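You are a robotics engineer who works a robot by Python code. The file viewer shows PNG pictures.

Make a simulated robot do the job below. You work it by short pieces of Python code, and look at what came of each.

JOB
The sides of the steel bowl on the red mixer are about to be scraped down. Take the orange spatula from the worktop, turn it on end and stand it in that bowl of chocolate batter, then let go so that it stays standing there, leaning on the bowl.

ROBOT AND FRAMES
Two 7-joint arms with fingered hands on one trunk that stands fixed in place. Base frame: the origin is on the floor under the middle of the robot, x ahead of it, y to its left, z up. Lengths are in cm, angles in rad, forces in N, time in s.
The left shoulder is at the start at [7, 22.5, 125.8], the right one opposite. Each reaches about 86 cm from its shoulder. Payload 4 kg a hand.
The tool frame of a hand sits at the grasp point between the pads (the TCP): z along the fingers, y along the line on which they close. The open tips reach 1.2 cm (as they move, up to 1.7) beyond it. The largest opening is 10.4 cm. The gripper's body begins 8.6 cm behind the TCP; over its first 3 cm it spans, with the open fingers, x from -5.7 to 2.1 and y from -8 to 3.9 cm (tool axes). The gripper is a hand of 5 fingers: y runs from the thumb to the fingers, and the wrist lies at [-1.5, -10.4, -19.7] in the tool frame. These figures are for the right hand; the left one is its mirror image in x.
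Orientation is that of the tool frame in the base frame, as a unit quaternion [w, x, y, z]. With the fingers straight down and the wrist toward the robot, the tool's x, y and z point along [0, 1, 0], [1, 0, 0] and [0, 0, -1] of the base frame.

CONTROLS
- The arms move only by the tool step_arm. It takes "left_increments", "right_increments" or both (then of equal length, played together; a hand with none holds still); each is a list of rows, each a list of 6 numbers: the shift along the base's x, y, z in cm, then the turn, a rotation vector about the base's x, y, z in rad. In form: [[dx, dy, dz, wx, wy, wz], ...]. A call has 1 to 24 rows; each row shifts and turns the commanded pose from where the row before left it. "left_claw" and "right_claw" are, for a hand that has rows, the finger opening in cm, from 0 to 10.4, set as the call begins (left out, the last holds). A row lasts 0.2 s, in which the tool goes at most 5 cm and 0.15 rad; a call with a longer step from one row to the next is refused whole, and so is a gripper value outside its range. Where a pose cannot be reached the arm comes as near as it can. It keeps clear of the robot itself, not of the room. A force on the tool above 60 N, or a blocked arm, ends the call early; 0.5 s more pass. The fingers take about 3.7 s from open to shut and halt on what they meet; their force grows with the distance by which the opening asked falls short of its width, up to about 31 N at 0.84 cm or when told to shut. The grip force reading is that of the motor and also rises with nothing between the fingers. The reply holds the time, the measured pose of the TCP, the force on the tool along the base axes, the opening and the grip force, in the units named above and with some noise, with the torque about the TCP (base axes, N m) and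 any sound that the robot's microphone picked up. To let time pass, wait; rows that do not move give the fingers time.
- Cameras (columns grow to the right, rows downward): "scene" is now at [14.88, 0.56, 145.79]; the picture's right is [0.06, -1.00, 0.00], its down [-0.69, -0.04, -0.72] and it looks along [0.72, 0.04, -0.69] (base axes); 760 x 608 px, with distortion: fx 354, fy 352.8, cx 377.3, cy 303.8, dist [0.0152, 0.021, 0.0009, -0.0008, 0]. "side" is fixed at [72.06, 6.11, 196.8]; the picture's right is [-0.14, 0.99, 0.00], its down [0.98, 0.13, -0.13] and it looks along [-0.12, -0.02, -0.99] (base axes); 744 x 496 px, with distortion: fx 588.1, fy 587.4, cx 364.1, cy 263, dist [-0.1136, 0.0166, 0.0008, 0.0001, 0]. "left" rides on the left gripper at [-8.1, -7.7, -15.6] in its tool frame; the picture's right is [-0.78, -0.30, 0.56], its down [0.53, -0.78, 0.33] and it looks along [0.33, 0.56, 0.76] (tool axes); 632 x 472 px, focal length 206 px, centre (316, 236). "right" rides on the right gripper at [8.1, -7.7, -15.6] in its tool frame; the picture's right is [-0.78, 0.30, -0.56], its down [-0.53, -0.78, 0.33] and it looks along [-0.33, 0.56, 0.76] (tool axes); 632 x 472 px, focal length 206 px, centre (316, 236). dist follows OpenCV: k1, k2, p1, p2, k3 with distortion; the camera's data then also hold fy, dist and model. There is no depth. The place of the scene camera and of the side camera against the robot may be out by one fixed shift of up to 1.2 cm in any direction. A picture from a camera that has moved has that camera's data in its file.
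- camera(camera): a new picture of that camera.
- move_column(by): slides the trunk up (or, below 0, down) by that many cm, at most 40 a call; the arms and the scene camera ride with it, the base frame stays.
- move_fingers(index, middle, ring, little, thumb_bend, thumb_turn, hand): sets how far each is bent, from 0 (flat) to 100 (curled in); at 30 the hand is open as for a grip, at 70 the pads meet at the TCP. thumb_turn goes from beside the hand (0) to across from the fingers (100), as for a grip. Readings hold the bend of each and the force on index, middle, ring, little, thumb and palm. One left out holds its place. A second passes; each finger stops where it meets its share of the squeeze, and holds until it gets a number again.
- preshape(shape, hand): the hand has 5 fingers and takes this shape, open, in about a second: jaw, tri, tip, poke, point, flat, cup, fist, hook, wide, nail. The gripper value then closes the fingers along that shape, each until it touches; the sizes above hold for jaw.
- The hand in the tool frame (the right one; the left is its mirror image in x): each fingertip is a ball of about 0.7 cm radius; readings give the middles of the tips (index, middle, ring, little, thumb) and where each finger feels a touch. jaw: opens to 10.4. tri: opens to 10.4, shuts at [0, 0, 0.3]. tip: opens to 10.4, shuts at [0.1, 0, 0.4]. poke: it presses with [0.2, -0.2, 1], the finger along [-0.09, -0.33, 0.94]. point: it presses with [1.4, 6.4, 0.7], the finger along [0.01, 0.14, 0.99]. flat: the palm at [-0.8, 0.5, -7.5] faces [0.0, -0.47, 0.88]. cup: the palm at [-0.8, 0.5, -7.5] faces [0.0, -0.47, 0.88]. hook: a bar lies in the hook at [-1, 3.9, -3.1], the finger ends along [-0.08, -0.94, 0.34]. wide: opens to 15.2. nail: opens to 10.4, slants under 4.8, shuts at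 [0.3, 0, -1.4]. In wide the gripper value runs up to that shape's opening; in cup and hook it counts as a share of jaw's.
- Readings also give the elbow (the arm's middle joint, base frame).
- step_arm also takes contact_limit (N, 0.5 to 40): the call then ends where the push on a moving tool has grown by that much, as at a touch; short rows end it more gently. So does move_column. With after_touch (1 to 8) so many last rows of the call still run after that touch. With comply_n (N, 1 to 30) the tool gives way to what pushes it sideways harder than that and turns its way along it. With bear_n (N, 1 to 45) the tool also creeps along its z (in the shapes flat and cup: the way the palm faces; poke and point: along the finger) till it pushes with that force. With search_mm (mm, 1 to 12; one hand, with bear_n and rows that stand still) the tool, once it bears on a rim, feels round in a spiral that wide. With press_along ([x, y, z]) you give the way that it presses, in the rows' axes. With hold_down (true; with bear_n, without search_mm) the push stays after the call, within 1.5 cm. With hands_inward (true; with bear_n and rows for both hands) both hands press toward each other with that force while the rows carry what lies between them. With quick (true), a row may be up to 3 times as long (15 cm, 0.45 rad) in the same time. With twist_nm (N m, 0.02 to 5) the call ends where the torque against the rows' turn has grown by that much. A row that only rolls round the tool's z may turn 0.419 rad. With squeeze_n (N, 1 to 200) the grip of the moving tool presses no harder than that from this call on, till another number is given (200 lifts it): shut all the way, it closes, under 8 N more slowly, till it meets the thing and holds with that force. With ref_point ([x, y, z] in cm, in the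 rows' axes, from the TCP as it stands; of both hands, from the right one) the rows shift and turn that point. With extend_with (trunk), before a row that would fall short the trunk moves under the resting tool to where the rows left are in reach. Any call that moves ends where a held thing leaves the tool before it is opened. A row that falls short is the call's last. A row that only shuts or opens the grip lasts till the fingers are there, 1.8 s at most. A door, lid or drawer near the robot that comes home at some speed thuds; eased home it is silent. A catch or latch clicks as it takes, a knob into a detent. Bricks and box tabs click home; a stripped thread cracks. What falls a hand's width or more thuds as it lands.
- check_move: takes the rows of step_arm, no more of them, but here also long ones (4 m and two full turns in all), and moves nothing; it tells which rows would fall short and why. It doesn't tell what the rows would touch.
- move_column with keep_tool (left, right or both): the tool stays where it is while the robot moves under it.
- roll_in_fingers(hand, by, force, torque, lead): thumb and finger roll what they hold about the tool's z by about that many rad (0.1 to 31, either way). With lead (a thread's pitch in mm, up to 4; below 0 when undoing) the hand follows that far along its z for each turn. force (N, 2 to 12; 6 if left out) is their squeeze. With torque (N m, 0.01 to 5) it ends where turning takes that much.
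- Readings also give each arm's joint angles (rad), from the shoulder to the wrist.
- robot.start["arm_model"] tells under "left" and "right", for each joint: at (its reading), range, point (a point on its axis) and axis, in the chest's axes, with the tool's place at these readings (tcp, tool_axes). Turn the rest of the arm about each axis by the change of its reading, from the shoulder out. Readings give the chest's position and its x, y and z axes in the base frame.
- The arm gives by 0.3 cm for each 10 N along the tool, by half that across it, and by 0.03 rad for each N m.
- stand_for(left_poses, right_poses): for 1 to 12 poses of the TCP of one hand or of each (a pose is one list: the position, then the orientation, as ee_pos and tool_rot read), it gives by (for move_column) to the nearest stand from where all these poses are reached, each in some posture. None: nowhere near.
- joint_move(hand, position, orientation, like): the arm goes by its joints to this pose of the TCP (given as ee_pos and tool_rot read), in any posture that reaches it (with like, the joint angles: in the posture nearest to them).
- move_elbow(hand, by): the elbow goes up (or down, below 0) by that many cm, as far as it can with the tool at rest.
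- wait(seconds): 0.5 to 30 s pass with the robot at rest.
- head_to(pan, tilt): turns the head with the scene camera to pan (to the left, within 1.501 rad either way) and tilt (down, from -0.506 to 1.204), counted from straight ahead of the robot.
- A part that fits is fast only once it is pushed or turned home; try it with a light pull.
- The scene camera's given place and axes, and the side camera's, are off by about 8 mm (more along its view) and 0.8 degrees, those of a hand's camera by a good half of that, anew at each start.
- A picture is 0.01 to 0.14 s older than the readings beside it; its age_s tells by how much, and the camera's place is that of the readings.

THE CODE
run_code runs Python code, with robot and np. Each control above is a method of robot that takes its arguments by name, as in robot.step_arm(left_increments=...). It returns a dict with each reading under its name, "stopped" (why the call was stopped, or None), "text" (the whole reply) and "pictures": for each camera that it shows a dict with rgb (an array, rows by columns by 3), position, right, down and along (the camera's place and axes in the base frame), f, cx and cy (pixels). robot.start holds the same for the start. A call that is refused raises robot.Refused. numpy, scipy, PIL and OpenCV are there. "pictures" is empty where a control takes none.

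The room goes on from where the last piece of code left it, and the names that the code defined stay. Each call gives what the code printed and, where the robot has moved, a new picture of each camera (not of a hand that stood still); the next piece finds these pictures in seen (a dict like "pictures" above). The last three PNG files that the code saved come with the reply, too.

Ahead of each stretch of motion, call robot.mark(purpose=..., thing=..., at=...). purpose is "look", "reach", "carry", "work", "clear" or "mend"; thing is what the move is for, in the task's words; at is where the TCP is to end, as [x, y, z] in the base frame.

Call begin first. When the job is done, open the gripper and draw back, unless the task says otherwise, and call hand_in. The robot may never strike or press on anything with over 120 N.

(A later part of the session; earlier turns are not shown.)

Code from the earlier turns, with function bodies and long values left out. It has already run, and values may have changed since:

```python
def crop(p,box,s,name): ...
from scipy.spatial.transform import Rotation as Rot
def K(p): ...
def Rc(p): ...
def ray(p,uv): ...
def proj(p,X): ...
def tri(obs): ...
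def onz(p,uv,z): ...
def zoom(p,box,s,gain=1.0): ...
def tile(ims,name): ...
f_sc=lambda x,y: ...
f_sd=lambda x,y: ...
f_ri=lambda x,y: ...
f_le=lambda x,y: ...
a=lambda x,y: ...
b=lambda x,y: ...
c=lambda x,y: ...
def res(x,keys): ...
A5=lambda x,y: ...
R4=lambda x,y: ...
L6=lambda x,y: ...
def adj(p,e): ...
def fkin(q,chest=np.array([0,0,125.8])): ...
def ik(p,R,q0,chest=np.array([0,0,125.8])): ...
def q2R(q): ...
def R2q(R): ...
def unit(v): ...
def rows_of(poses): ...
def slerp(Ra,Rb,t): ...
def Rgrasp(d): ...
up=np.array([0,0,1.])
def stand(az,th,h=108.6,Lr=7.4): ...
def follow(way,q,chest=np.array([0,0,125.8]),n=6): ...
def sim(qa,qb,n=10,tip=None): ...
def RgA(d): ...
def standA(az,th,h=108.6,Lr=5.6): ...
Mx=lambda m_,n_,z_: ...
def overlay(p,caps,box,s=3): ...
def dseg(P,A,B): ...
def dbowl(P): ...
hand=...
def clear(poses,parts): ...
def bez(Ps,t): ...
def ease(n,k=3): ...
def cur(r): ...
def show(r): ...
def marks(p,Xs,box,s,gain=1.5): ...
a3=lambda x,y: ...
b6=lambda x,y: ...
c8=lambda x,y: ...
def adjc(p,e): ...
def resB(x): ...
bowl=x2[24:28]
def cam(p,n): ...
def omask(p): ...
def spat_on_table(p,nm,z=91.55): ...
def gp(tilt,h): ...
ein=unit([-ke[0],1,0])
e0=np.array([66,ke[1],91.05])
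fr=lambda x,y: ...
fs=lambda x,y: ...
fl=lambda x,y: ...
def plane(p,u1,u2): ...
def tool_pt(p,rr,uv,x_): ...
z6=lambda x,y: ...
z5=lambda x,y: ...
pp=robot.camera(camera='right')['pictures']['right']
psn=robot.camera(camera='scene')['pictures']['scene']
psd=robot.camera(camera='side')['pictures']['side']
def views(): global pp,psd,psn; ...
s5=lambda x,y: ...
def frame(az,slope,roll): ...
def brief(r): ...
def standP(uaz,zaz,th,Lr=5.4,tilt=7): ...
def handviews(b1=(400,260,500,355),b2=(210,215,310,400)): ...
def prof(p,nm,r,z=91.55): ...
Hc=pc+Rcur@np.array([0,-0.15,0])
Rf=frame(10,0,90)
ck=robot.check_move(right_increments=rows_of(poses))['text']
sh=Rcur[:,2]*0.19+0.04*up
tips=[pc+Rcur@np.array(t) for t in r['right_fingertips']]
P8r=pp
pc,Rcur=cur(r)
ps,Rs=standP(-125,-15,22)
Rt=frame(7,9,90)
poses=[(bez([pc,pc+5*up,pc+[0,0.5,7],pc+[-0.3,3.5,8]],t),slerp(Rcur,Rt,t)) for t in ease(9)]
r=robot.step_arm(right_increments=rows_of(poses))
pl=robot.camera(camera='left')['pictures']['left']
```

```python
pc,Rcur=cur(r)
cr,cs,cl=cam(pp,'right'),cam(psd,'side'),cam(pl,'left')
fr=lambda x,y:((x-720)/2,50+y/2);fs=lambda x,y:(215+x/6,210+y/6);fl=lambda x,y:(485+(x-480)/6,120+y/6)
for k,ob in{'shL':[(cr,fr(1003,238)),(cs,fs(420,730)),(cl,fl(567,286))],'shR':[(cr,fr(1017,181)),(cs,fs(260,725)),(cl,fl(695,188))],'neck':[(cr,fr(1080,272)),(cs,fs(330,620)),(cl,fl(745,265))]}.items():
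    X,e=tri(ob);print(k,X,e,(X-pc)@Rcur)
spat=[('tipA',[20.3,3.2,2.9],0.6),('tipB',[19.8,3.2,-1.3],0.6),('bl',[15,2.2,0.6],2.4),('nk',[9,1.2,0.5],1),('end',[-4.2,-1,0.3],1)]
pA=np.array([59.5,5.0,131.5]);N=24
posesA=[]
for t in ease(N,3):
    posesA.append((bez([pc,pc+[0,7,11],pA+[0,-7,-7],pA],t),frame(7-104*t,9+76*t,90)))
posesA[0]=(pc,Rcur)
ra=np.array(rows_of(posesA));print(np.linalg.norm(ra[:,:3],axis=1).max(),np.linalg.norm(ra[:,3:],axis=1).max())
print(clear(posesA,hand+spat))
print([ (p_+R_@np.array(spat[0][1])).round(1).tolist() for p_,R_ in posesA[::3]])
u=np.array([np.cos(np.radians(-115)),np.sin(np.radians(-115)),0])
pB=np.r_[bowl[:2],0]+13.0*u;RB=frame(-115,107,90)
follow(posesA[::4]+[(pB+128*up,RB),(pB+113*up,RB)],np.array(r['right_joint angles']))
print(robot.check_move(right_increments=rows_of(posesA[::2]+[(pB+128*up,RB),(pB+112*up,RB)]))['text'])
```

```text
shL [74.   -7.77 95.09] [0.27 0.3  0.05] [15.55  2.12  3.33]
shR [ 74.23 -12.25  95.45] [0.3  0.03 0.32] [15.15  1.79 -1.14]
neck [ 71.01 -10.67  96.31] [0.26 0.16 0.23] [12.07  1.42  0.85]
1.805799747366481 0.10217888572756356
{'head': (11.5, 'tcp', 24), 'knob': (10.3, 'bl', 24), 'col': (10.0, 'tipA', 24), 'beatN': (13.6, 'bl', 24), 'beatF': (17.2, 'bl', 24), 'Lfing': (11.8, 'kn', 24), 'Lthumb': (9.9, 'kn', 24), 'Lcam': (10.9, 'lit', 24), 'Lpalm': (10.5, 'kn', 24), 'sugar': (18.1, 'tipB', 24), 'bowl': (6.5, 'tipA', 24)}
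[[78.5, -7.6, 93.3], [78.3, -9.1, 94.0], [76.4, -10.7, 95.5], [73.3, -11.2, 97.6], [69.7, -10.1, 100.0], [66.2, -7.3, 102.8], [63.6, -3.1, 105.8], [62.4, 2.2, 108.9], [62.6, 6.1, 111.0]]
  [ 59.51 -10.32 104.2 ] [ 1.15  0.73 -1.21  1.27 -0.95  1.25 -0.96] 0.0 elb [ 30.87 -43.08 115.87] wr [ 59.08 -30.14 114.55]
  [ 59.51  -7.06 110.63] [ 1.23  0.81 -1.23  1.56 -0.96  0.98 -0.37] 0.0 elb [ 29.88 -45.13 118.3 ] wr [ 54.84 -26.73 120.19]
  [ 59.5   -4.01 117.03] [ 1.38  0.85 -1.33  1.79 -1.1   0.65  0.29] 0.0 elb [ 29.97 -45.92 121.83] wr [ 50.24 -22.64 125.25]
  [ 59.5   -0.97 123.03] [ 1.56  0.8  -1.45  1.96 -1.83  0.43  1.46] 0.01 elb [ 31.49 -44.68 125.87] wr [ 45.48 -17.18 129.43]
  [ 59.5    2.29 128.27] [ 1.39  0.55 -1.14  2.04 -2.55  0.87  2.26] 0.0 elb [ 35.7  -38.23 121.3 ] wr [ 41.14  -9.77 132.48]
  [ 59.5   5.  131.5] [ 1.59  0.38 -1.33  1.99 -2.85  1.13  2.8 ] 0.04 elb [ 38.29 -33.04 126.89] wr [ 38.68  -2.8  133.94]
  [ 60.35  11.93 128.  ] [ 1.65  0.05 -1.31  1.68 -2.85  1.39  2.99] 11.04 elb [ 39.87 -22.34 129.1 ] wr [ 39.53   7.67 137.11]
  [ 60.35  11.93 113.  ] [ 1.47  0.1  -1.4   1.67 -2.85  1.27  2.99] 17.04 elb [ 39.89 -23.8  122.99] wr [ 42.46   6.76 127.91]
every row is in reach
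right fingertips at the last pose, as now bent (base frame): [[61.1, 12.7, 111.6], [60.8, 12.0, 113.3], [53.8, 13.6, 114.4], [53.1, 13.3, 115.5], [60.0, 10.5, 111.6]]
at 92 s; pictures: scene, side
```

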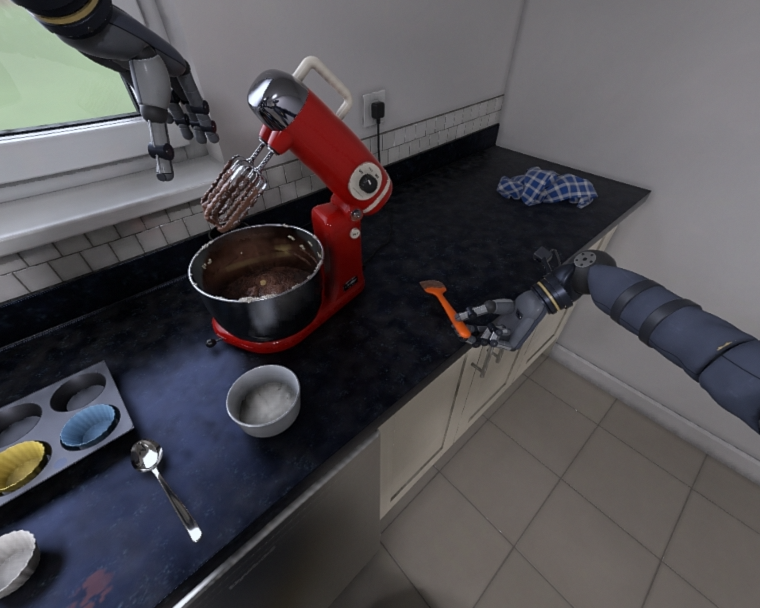

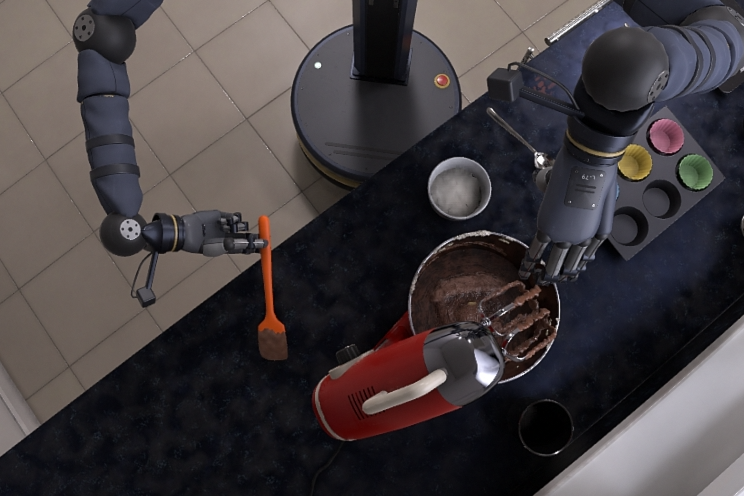

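```python
qn=np.array(r['right_joint angles']);pBt=pB+130.5*up
def pathA(a,bb,N=24):
    out=[]
    for t in ease(N,2):
        sl=bez([[9],[9+98*a],[107]],t)[0];az=bez([[7],[7-122*bb],[-115]],t)[0]
        out.append((bez([pc,pc+[0,6,15],pBt+[-2,-12,0],pBt],t),frame(az,sl,90)))
    out[0]=(pc,Rcur);return out
for a_,b_ in((0.5,0.5),(0.7,0.4),(0.85,0.3),(1.0,0.2),(1.1,0.3)):
    Pz=pathA(a_,b_);ra=np.array(rows_of(Pz));q=qn.copy();Q=[]
    for A,B in zip(Pz[:-1],Pz[1:]):
        for t in(0.5,1):q,e=ik(A[0]+(B[0]-A[0])*t,slerp(A[1],B[1],t),q);Q.append(q)
    Q=np.array(Q);cl_=clear(Pz,hand+spat)
    print(a_,b_,'step',np.linalg.norm(ra[:,3:],axis=1).max().round(3),'minq6',abs(Q[:,5]).min().round(2),'end',q,round(e,1),'maxdq',abs(np.diff(Q,axis=0)).max().round(2),'tipz',min((p_+R_@np.array(spat[0][1]))[2] for p_,R_ in Pz).round(1),{k:v for k,v in cl_.items() if v[0]<8})
    print('   ',robot.check_move(right_increments=rows_of(Pz))['text'].split('\n')[0])
for qg in([1.1,-0.1,-1.1,1.77,-0.55,-1.17,-0.4],[1.6,0.1,-1.7,1.77,-1.2,-1.17,0.2]):
    qb,e=ik(pBt,RB,np.array(qg));print(qb,e);sim(qn,qb,n=8,tip=np.array(spat[0][1]))
```

```text
0.5 0.5 step 0.119 minq6 0.31 end [ 1.69  0.04 -1.3   1.66 -2.85  1.4   2.99] 10.0 maxdq 0.4 tipz 93.3 {'head': (6.7, 'tcp', 24), 'col': (7.5, 'tipA', 24), 'beatN': (2.4, 'bl', 24), 'beatF': (5.9, 'bl', 24), 'Lfing': (4.1, 'kn', 24), 'Lthumb': (3.2, 'kn', 24), 'Lpalm': (3.2, 'kn', 24), 'bowl': (1.0, 'tipA', 21)}
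    every row is in reach
0.7 0.4 step 0.127 minq6 0.06 end [ 2.12 -0.11 -1.99  1.68  0.29 -1.45  0.75] 0.0 maxdq 0.16 tipz 93.2 {'head': (6.7, 'tcp', 24), 'col': (7.5, 'tipA', 24), 'beatN': (2.4, 'bl', 24), 'beatF': (5.9, 'bl', 24), 'Lfing': (4.1, 'kn', 24), 'Lthumb': (3.2, 'kn', 24), 'Lpalm': (3.2, 'kn', 24), 'bowl': (0.6, 'tipA', 20)}
    every row is in reach
0.85 0.3 step 0.135 minq6 0.03 end [ 1.91 -0.04 -1.8   1.68  0.12 -1.5   0.52] 0.0 maxdq 0.13 tipz 92.6 {'head': (6.7, 'tcp', 24), 'col': (7.5, 'tipA', 24), 'beatN': (2.4, 'bl', 24), 'beatF': (5.9, 'bl', 24), 'Lfing': (4.1, 'kn', 24), 'Lthumb': (3.2, 'kn', 24), 'Lpalm': (3.2, 'kn', 24), 'bowl': (0.7, 'tipA', 19)}
    every row is in reach
1.0 0.2 step 0.148 minq6 0.03 end [ 1.74 -0.01 -1.64  1.68 -0.02 -1.51  0.34] 0.0 maxdq 0.13 tipz 91.8 {'head': (6.7, 'tcp', 24), 'col': (7.5, 'tipA', 24), 'beatN': (2.4, 'bl', 24), 'beatF': (5.9, 'bl', 24), 'Lfing': (4.1, 'kn', 24), 'Lthumb': (3.2, 'kn', 24), 'Lpalm': (3.2, 'kn', 24), 'bowl': (0.6, 'tipA', 19)}
    every row is in reach
1.1 0.3 step 0.167 minq6 0.03 end [ 1.66 -0.01 -1.56  1.68 -0.09 -1.5   0.26] 0.0 maxdq 0.12 tipz 91.1 {'head': (6.7, 'tcp', 24), 'col': (7.5, 'tipA', 24), 'beatN': (2.4, 'bl', 24), 'beatF': (5.9, 'bl', 24), 'Lfing': (4.1, 'kn', 24), 'Lthumb': (3.2, 'kn', 24), 'Lpalm': (3.2, 'kn', 24), 'bowl': (0.4, 'tipA', 18)}
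    every row is in reach
[ 1.08 -0.18 -1.02  1.68 -0.54 -1.3  -0.36] 0.0008361291617899452
0.0 [ 59.44 -13.05  99.58] dev 0.0 cam [ 70.55 -27.37 105.87] wr [ 62.09 -32.64 110.03] z [-0.13  0.99  0.  ] [78.47 -7.64 93.31]
0.1 [ 64.2   -3.68 103.96] dev 6.4 cam [ 71.67 -20.79 108.38] wr [ 61.99 -24.77 111.05] z [0.07 0.98 0.17] [84.43 -1.42 99.89]
0.2 [ 67.32   3.98 110.22] dev 9.9 cam [ 71.17 -14.82 110.75] wr [ 60.82 -17.29 112.59] z [0.25 0.89 0.38] [ 87.73   3.01 106.54]
0.4 [ 68.9    9.33 117.13] dev 10.9 cam [ 69.24  -9.33 112.67] wr [ 58.66 -10.39 114.59] z [0.42 0.71 0.57] [ 88.68   5.88 111.85]
0.5 [ 69.2   12.34 123.47] dev 10.1 cam [ 66.06  -4.13 114.13] wr [ 55.65  -4.23 116.99] z [0.58 0.45 0.68] [ 87.63   7.87 115.04]
0.6 [ 68.47  13.42 128.27] dev 8.5 cam [ 61.8    0.92 115.33] wr [ 51.92   1.05 119.71] z [0.72 0.16 0.68] [ 84.83   9.79 116.03]
0.8 [ 66.82  13.27 131.  ] dev 6.5 cam [ 56.57   5.79 116.6 ] wr [ 47.64   5.35 122.66] z [ 0.83 -0.1   0.54] [ 80.38  12.24 115.32]
0.9 [ 64.18  12.61 131.62] dev 3.8 cam [ 50.59  10.25 118.27] wr [ 42.97   8.62 125.75] z [ 0.9 -0.3  0.3] [ 74.32  15.36 113.72]
1.0 [ 60.35  11.93 130.5 ] dev 0.0 cam [ 44.1   13.99 120.5 ] wr [ 38.07  10.82 128.88] z [ 0.91 -0.42  0.  ] [ 66.78  18.86 112.02]
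turn 2.6701258904190275
[ 1.41 -0.04 -1.32  1.68 -0.29 -1.45 -0.01] 0.0049933796819635196
0.0 [ 59.44 -13.05  99.58] dev 0.0 cam [ 70.55 -27.37 105.87] wr [ 62.09 -32.64 110.03] z [-0.13  0.99  0.  ] [78.47 -7.64 93.31]
0.1 [ 65.17  -4.43 105.07] dev 6.4 cam [ 72.05 -21.81 109.4 ] wr [ 62.29 -25.39 112.31] z [0.11 0.98 0.16] [ 85.37  -3.   100.53]
0.2 [ 69.03   2.45 112.12] dev 10.1 cam [ 71.77 -16.54 112.41] wr [ 61.42 -18.4  114.85] z [0.33 0.87 0.36] [ 89.09   0.3  107.27]
0.4 [ 71.04   7.27 119.31] dev 11.5 cam [ 69.92 -11.31 114.63] wr [ 59.52 -11.82 117.52] z [0.51 0.67 0.53] [ 90.01   2.83 112.15]
0.5 [ 71.45  10.18 125.39] dev 11.4 cam [ 66.68  -5.93 116.12] wr [ 56.68  -5.79 120.2 ] z [0.67 0.42 0.62] [ 88.59   5.38 114.72]
0.6 [ 70.5   11.68 129.6 ] dev 10.2 cam [ 62.22  -0.41 117.2 ] wr [ 52.97  -0.42 122.78] z [0.8  0.14 0.59] [ 85.2    8.45 115.31]
0.8 [ 68.33  12.28 131.66] dev 8.0 cam [ 56.76   5.01 118.19] wr [ 48.53   4.18 125.14] z [ 0.89 -0.1   0.45] [ 80.16  12.05 114.61]
0.9 [ 64.95  12.34 131.79] dev 4.6 cam [ 50.6    9.94 119.29] wr [ 43.51   7.94 127.19] z [ 0.93 -0.29  0.24] [ 73.85  15.75 113.35]
1.0 [ 60.35  11.93 130.5 ] dev 0.0 cam [ 44.1  14.  120.5] wr [ 38.07  10.82 128.88] z [ 0.91 -0.42  0.  ] [ 66.78  18.86 112.02]
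turn 2.63506023117714
at 92 s; pictures: scene, side
```

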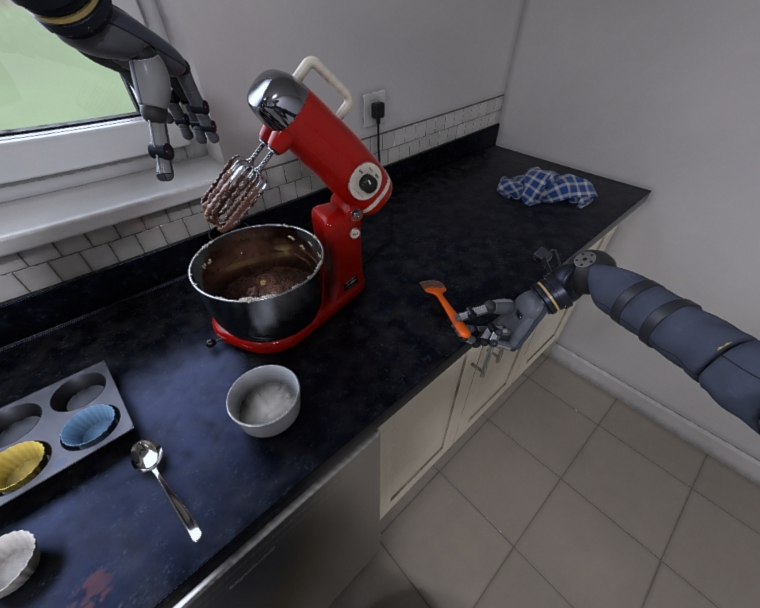

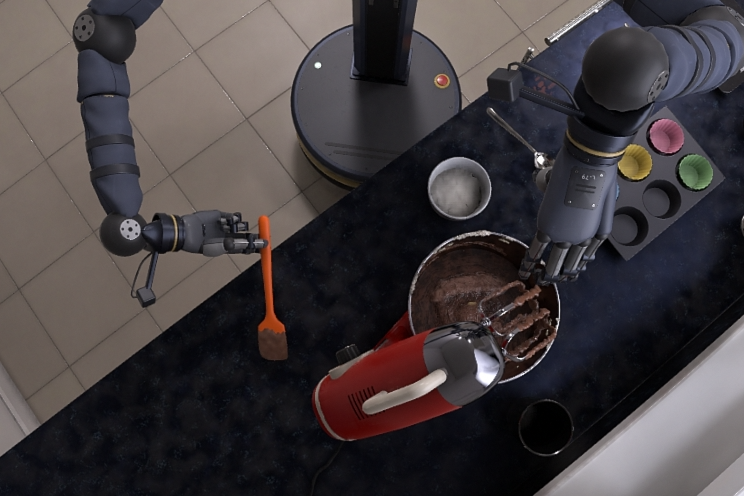

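```python
AZ=-120;u=np.array([np.cos(np.radians(AZ)),np.sin(np.radians(AZ)),0]);B0=np.r_[bowl[:2],0]
pBt=B0+19*u+131.5*up
Pz=[]
for t in ease(24,2):
    sl=bez([[9],[9+96*0.85],[105]],t)[0];az=bez([[7],[7+(AZ-7)*0.3],[AZ]],t)[0]
    Pz.append((bez([pc,pc+[0,6,17],pBt+[0,-7,-3],pBt],t),frame(az,sl,90)))
Pz[0]=(pc,Rcur)
ra=np.array(rows_of(Pz));q=qn.copy();Q=[]
for A,B in zip(Pz[:-1],Pz[1:]):
    for t in(0.5,1):q,e=ik(A[0]+(B[0]-A[0])*t,slerp(A[1],B[1],t),q);Q.append(q)
Q=np.array(Q);cl_=clear(Pz,hand+spat);tz=min((p_+R_@np.array(spat[0][1]))[2] for p_,R_ in Pz)
print('step',np.linalg.norm(ra[:,3:],axis=1).max(),np.linalg.norm(ra[:,:3],axis=1).max(),'end',q,e,'tipz',tz,cl_)
ck=robot.check_move(right_increments=rows_of(Pz))['text'];print(ck)
if ck.startswith('every') and e<0.2 and min(v[0] for v in cl_.values())>2.5 and tz>92.5:
    robot.mark(purpose='carry',thing='orange spatula',at=[float(v) for v in B0+13.2*u+113*up])
    r=robot.step_arm(right_increments=rows_of(Pz));show(r)
    views();pl=robot.camera(camera='left')['pictures']['left']
    zoom(pl,(280,140,632,400),3,1.5).save('a.png');zoom(psn,(170,90,400,370),4,1.5).save('b.png')
```

```text
step 0.13416640856188966 2.3015583368126578 end [ 2.05  0.02 -1.84  1.88  0.27 -1.67  0.56] 0.0002841837314965532 tipz 93.07262987558605 {'head': (10.3, 'bl', 24), 'knob': (12.1, 'bl', 24), 'col': (9.1, 'tipA', 24), 'beatN': (8.1, 'bl', 24), 'beatF': (12.0, 'bl', 24), 'Lfing': (9.6, 'kn', 24), 'Lthumb': (6.1, 'kn', 24), 'Lcam': (8.4, 'lit', 24), 'Lpalm': (7.2, 'kn', 24), 'sugar': (14.0, 'tipB', 19), 'bowl': (2.5, 'tipA', 21)}
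every row is in reach
right fingertips at the last pose, as now bent (base frame): [[57.1, 7.9, 131.1], [56.8, 7.3, 132.8], [50.0, 9.5, 134.0], [49.3, 9.3, 135.1], [55.8, 5.8, 131.2]]
at 92 s; pictures: scene, side
```

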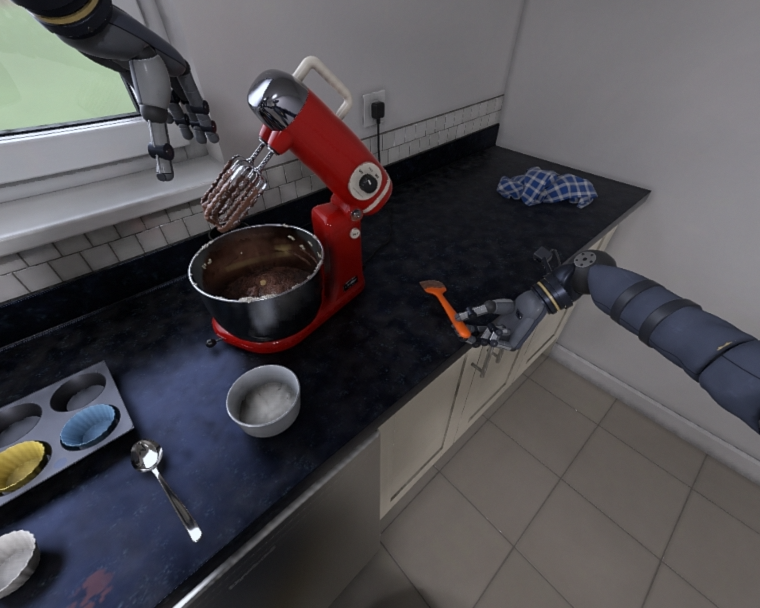

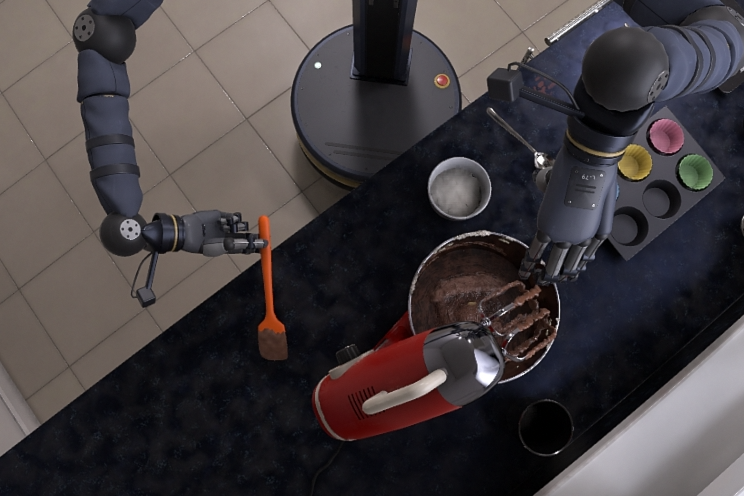

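```python
Pz=[]
for t in ease(24,2):
    sl=bez([[9],[9+96*0.88],[105]],t)[0];az=bez([[7],[7+(AZ-7)*0.3],[AZ]],t)[0]
    Pz.append((bez([pc,pc+[0,6,17],pBt+[0,-7.5,-1.5],pBt],t),frame(az,sl,90)))
Pz[0]=(pc,Rcur)
q=qn.copy()
for A,B in zip(Pz[:-1],Pz[1:]):
    for t in(0.5,1):q,e=ik(A[0]+(B[0]-A[0])*t,slerp(A[1],B[1],t),q)
cl_=clear(Pz,hand+spat);tz=min((p_+R_@np.array(spat[0][1]))[2] for p_,R_ in Pz)
print('end',q,e,'tipz',tz,cl_['bowl'])
ck=robot.check_move(right_increments=rows_of(Pz))['text'];print(ck)
if ck.startswith('every') and e<0.2 and min(v[0] for v in cl_.values())>2.5 and tz>92.5:
    robot.mark(purpose='carry',thing='orange spatula',at=[float(v) for v in B0+13.2*u+113*up])
    r=robot.step_arm(right_increments=rows_of(Pz));show(r)
    views();pl=robot.camera(camera='left')['pictures']['left']
    zoom(pl,(280,140,632,400),3,1.5).save('a.png');zoom(psn,(170,90,400,370),4,1.5).save('b.png');zoom(pp,(0,20,400,350),3,1.5).save('c.png')
```

```text
end [ 2.04  0.02 -1.83  1.88  0.27 -1.67  0.55] 0.0002869318974359962 tipz 92.97982517903493 (2.9, 'tipA', 21)
every row is in reach
right fingertips at the last pose, as now bent (base frame): [[57.1, 7.9, 131.0], [56.8, 7.3, 132.7], [50.0, 9.5, 133.9], [49.3, 9.3, 135.0], [55.8, 5.8, 131.1]]
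stopped None
time_s: 97.7
right_ee_pos: [56.27, 7.04, 131.49]
right_tool_rot: [0.7, 0.271, 0.655, -0.088]
right_wrist_force: [0.3, 0.6, 0.4]
right_torque: [0.01, -0.02, 0.02]
right_gripper_width: 0.54
right_gripper_force: 9.9
right_shape: tri
right_bend: [70.0, 69.0, 100.0, 100.0, 66.0, 100.0]
right_finger forces: [3.6, 5.7, 0.0, 0.1, 9.6, 0.0]
right_fingertips: [[0.77, 0.73, 0.43], [-0.96, 0.79, 0.49], [-2.58, -0.5, -6.63], [-3.69, -0.63, -7.08], [-0.16, -1.38, 0.26]]
right_touch: [[0.74, 0.14, 0.38], [-0.92, 0.33, 0.38], -, -, [-0.16, -0.9, 0.42]]
right_joint angles: [2.159, -0.005, -1.925, 1.892, 0.363, -1.623, 0.684]
right_elbow: [34.68, -20.47, 143.59]
right joints allow a turn about the tool's z of: [0.698, -1.571]
trunk travel left (down, up): [-75.3, 18.7]
chest position: [0.04, -0.06, 125.66]
at 98 s; pictures: scene, right, side, a.png, b.png, c.png
```

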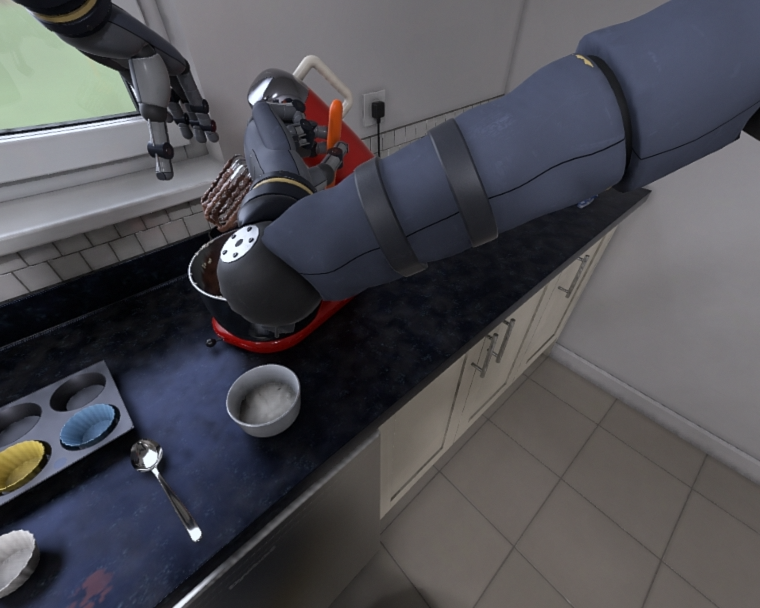

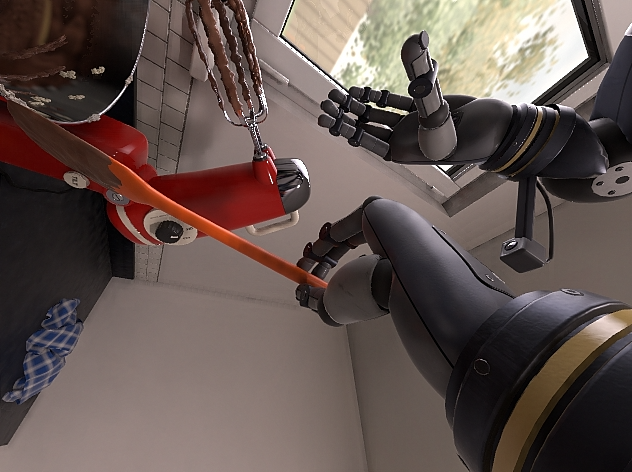

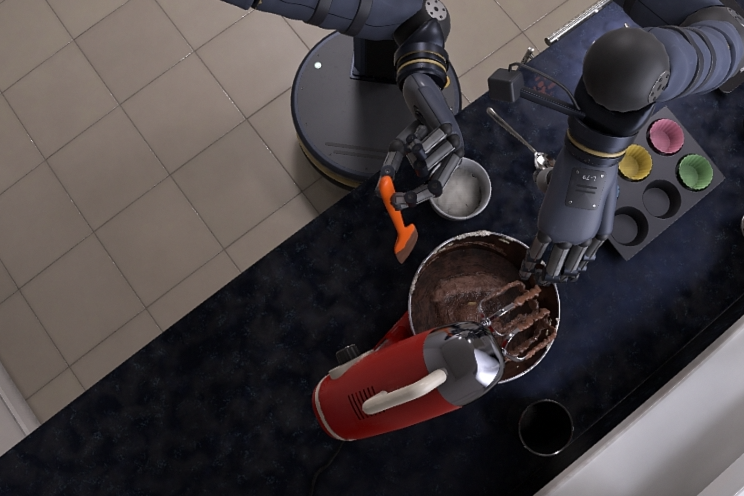

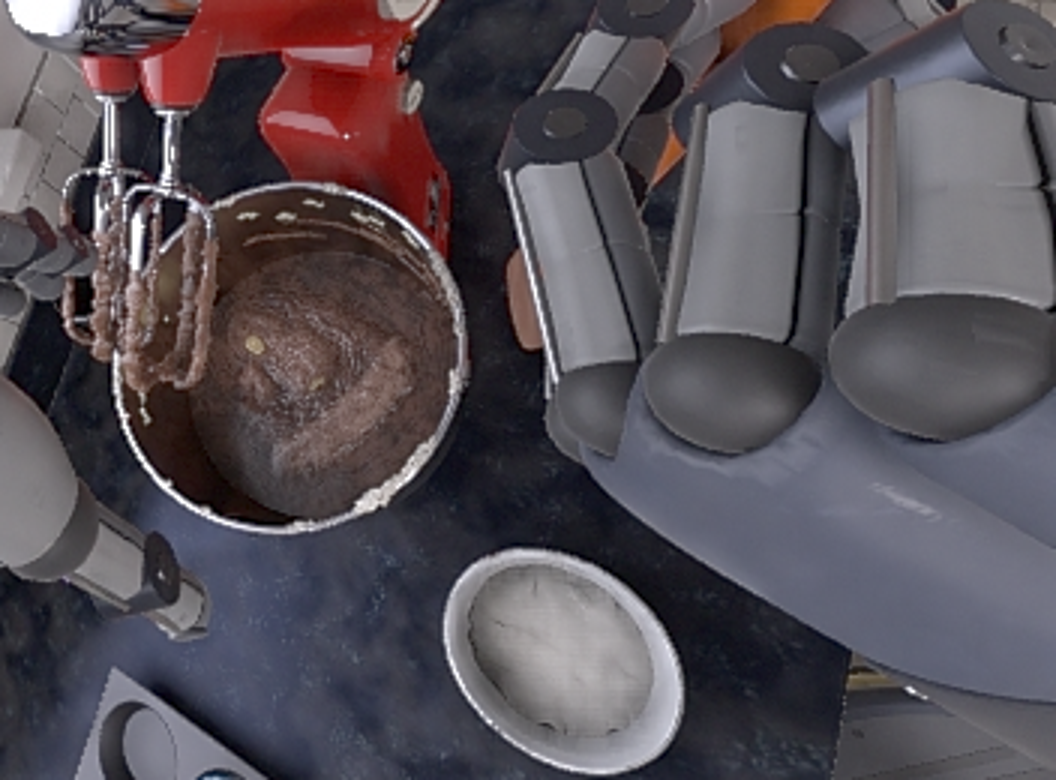

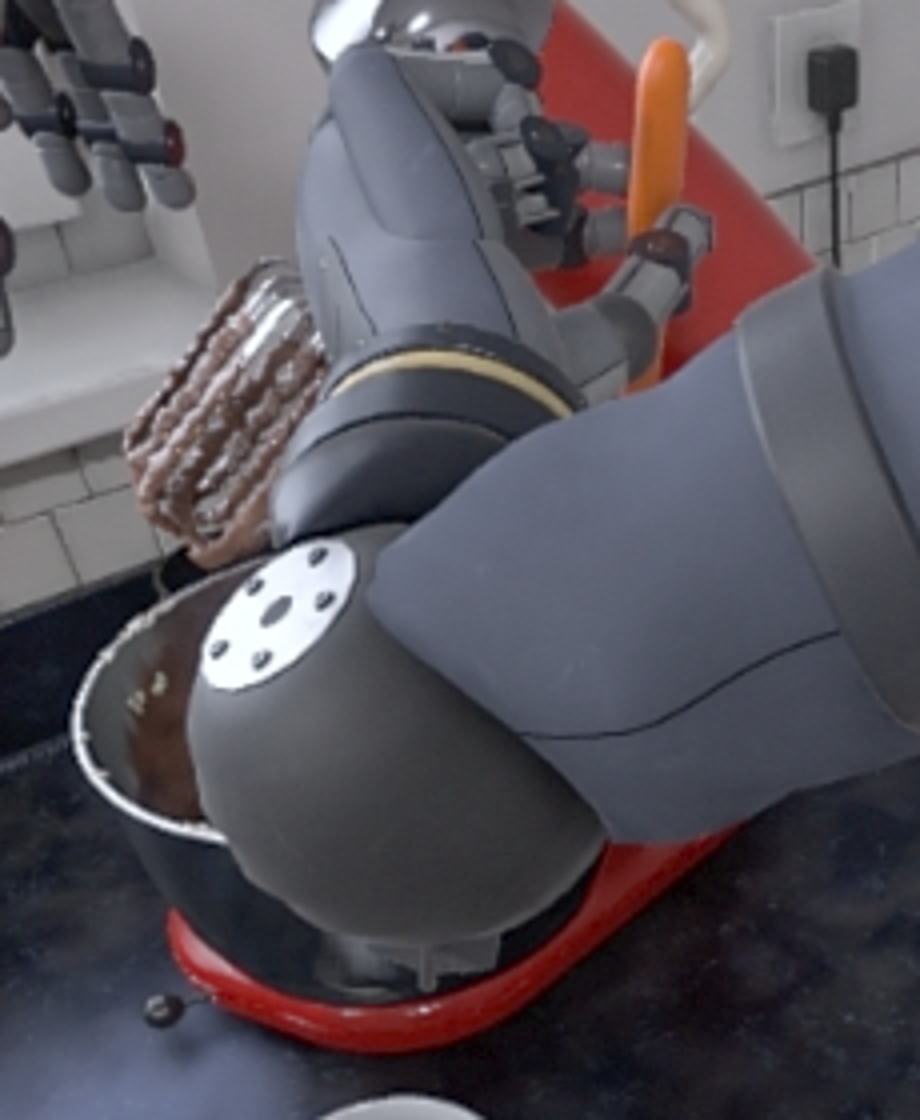

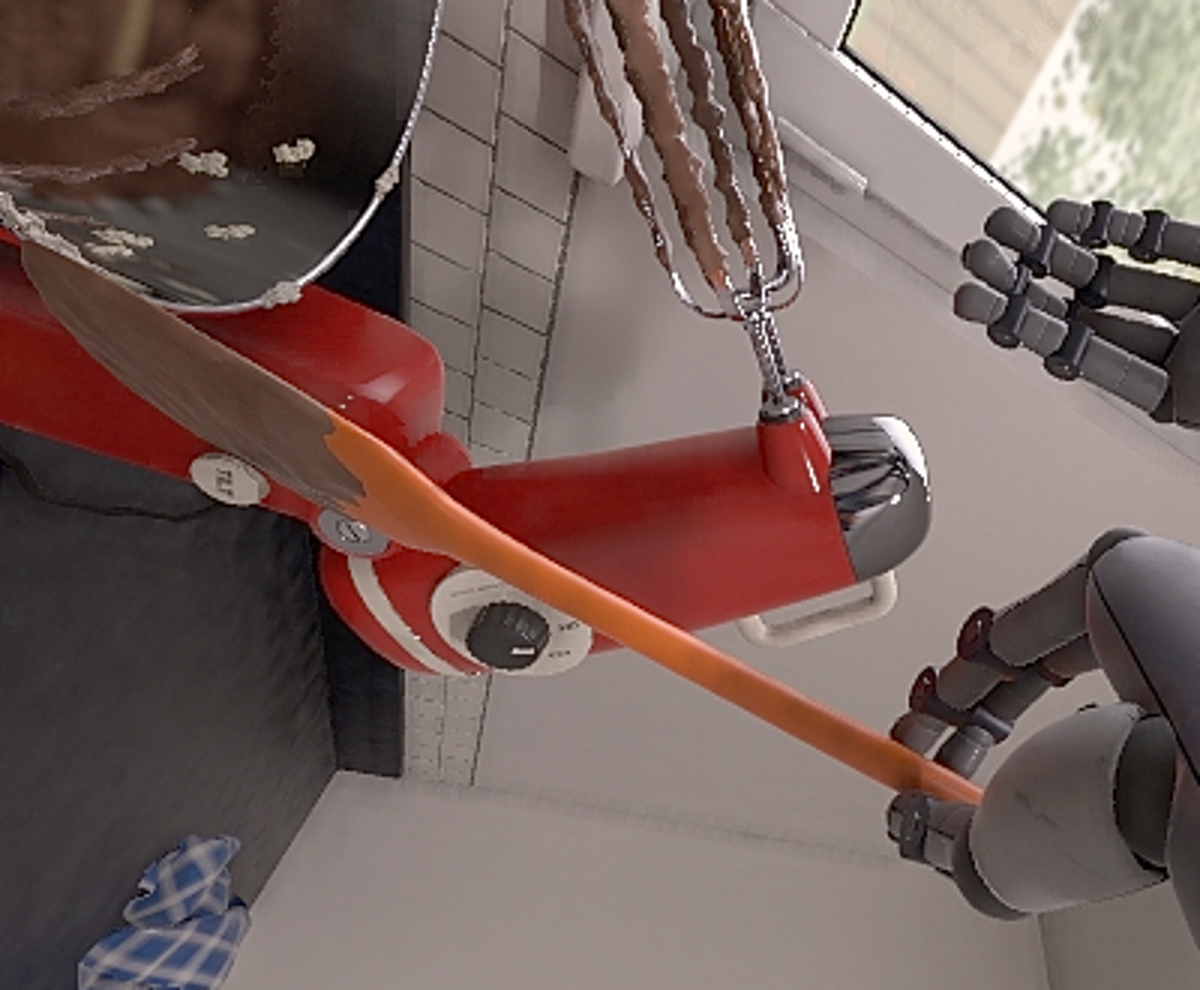

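```python
pc,Rcur=cur(r);P9r=pp;r9=r
cr,cs=cam(pp,'right'),cam(psd,'side')
tips=[pc+Rcur@np.array(t) for t in r['right_fingertips']]
rimP=[np.r_[bowl[:2]+bowl[3]*np.array([np.cos(a_),np.sin(a_)]),bowl[2]] for a_ in np.radians(np.arange(0,360,10))]
guess=[pc+Rcur@np.array(t) for t in([20.5,-1.2,3.0],[15.55,-1,3.33],[15.15,-1,-1.14],[12.07,-0.85,0.85],[-4.7,-0.1,0.2])]
marks(cs,tips[:2]+rimP+guess,(360,150,480,290),8,1.5).save('a.png')
marks(cr,tips[:2]+rimP+guess,(0,0,400,330),3,1.5).save('b.png')
```

```text
at 98 s; pictures: a.png, b.png
```

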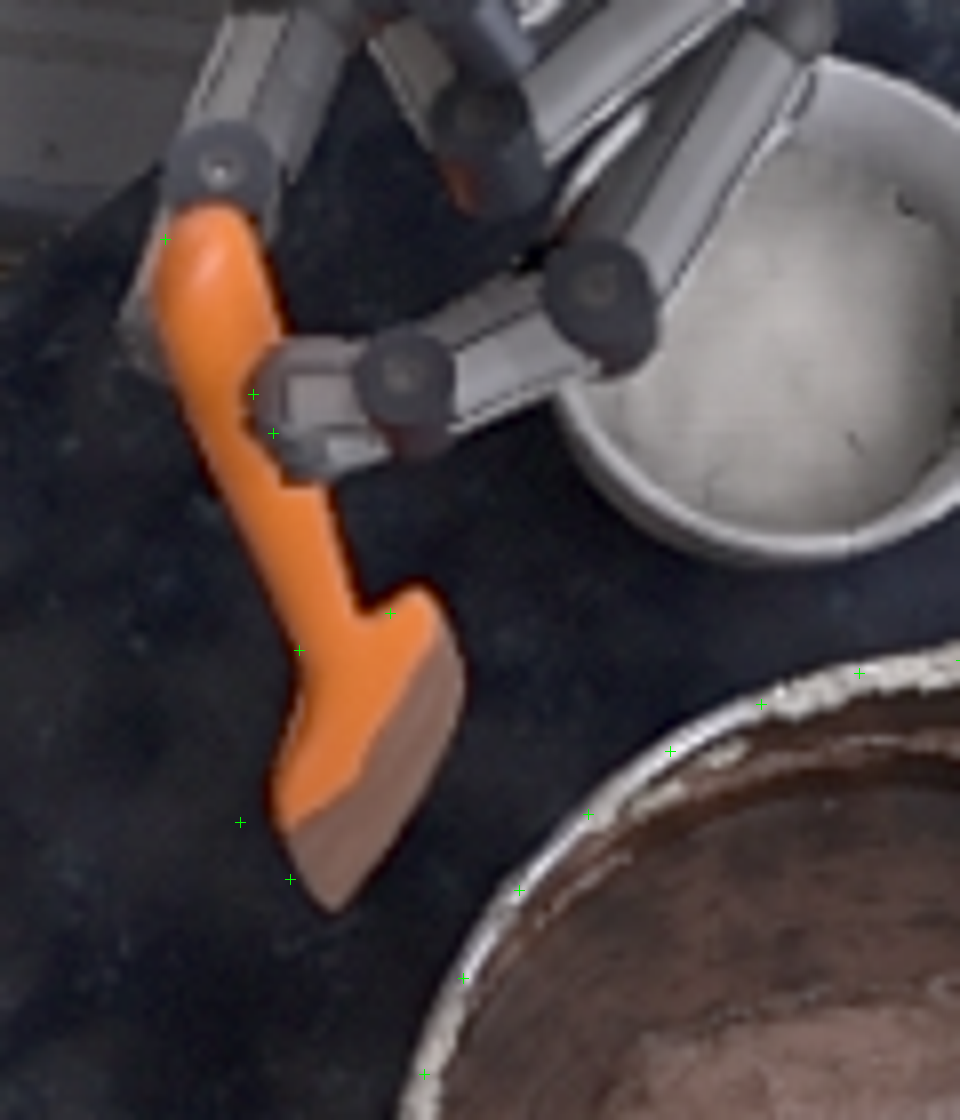

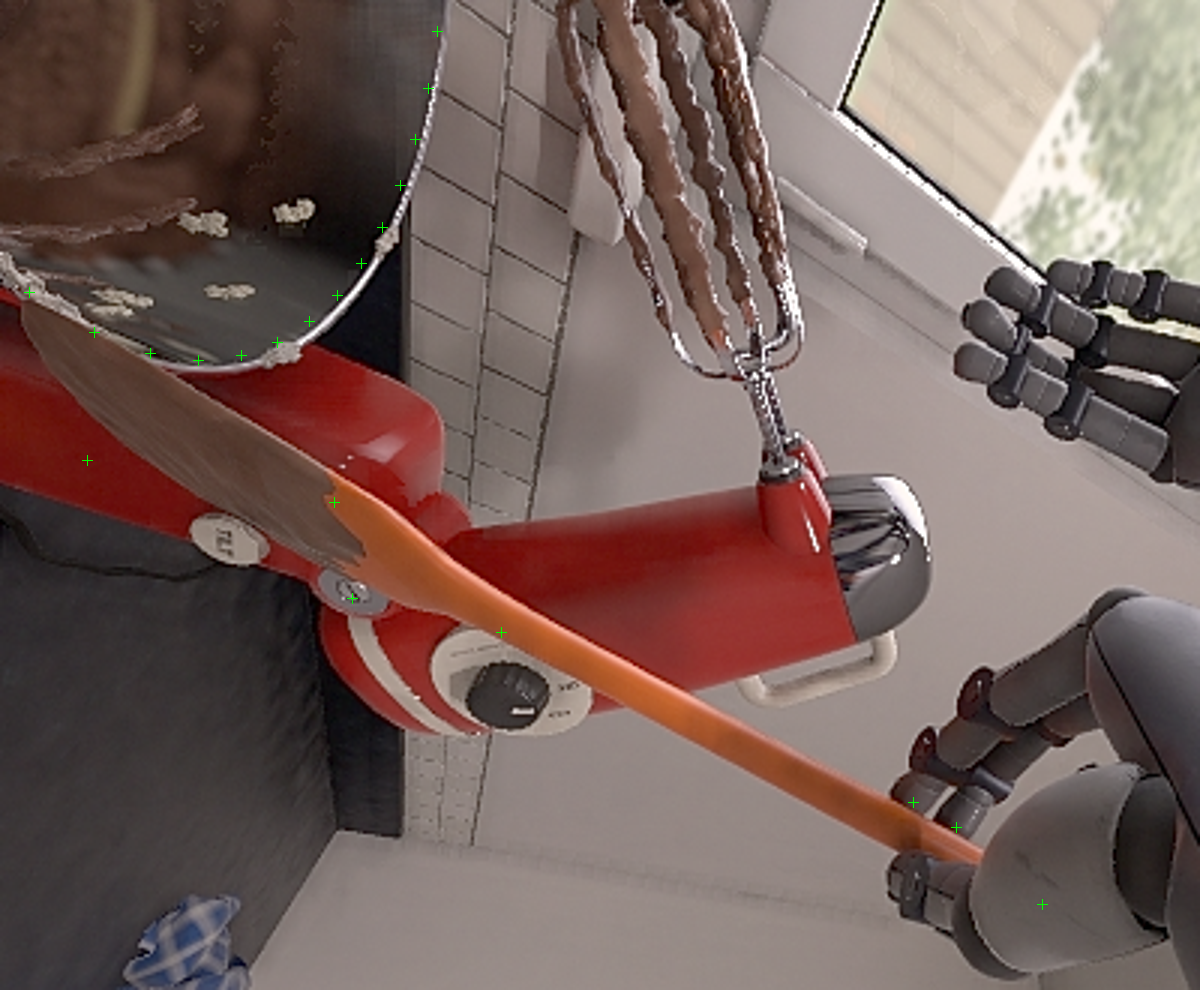

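```python
tipT=np.array([20.5,-0.6,1.15]);Ry=Rot.from_rotvec([0,np.radians(2.3),0]).as_matrix()
spat=[('tipA',[20.5,-0.6,3.0],0.4),('tipB',[19.6,-0.6,-1.1],0.4),('blA',[15.3,-0.5,3.2],0.4),('blB',[15,-0.5,-1.2],0.4),('nk',[11,-0.45,0.8],0.6),('h2',[7,-0.4,0.6],0.6),('end',[-4.2,-0.3,0.3],1)]
T0=pc+Rcur@tipT;T1=B0+5.2*u+101.5*up;R1=frame(AZ,109,90)@Ry
print(T0,np.hypot(*(T0-B0)[:2]))
Pz=[]
for t in ease(14,3):
    R_=slerp(Rcur,R1,t);Pz.append((bez([T0,B0+8*u+112.5*up,B0+6.3*u+109*up,T1],t)-R_@tipT,R_))
cl_=clear(Pz,hand+spat);print(cl_)
Rfin=frame(AZ,114,90)@Ry;fin=(B0+5.0*u+93.8*up-Rfin@tipT,Rfin);print(fin[0],fin[0]+Rfin@np.array([8.5,-8.4,-16.6]),clear([fin],hand))
ck=robot.check_move(right_increments=rows_of(Pz+[fin]))['text'];print(ck)
if ck.startswith('every') and min(v[0] for v in cl_.values())>1.5:
    robot.mark(purpose='carry',thing='orange spatula',at=[float(v) for v in fin[0]])
    r=robot.step_arm(right_increments=rows_of(Pz)+[[0]*6]*2);show(r)
    def bowlviews():
        global pl
        views();pl=robot.camera(camera='left')['pictures']['left']
        tile([zoom(pl,(305,180,515,350),4,1.5),zoom(psd,(380,195,520,345),5,1.5)],'a.png');zoom(psn,(170,150,380,450),3,1.5).save('b.png')
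    bowlviews()
```

```text
[ 59.58  10.72 111.55] 14.424139707972376
{'head': (7.6, 'tcp', 9), 'knob': (12.1, 'blA', 2), 'col': (8.6, 'blA', 13), 'beatN': (5.4, 'kn', 14), 'beatF': (9.4, 'kn', 14), 'Lfing': (3.7, 'kn', 10), 'Lthumb': (1.9, 'kn', 9), 'Lcam': (7.9, 'lit', 3), 'Lpalm': (3.4, 'kn', 6), 'sugar': (7.7, 'cam', 14), 'bowl': (2.5, 'tipA', 4)}
[ 59.16  12.79 112.8 ] [ 42.26  17.36 102.23] {'head': (13.5, 'tcp', 0), 'knob': (14.5, 'tcp', 0), 'col': (11.5, 'tcp', 0), 'beatN': (6.6, 'kn', 0), 'beatF': (10.8, 'kn', 0), 'Lfing': (12.9, 'kn', 0), 'Lthumb': (11.4, 'kn', 0), 'Lcam': (25.5, 'lit', 0), 'Lpalm': (17.4, 'kn', 0), 'sugar': (-0.7, 'cam', 0), 'bowl': (2.5, 'tcp', 0)}
every row is in reach
right fingertips at the last pose, as now bent (base frame): [[59.9, 13.5, 112.4], [59.7, 13.0, 114.0], [52.8, 14.9, 115.3], [52.0, 14.5, 116.3], [58.7, 11.6, 112.4]]
stopped None
time_s: 100.9
right_ee_pos: [59.99, 14.09, 121.32]
right_tool_rot: [0.69, 0.292, 0.659, -0.065]
right_wrist_force: [0.6, 0.4, -1.5]
right_mean force: [-0.02, -0.14, -0.81]
right_torque: [0.01, 0.05, 0.04]
right_gripper_width: 0.58
right_gripper_force: 10.1
right_shape: tri
right_bend: [70.0, 70.0, 100.0, 100.0, 66.0, 100.0]
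right_finger forces: [3.9, 5.9, 0.1, 0.1, 10.0, 0.0]
right_fingertips: [[0.75, 0.8, 0.47], [-0.96, 0.79, 0.49], [-2.58, -0.5, -6.63], [-3.69, -0.63, -7.08], [0.0, -1.43, 0.33]]
right_touch: [[0.71, 0.32, 0.46], [-0.95, 0.3, 0.28], -, -, [-0.08, -0.83, 0.41]]
right_joint angles: [1.548, -0.143, -1.721, 1.548, -0.176, -1.613, 0.426]
right_elbow: [39.38, -15.73, 124.41]
right joints allow a turn about the tool's z of: [1.047, -1.396]
trunk travel left (down, up): [-75.3, 18.7]
chest position: [0.24, 0.02, 125.75]
at 101 s; pictures: scene, right, side, a.png, b.png
```

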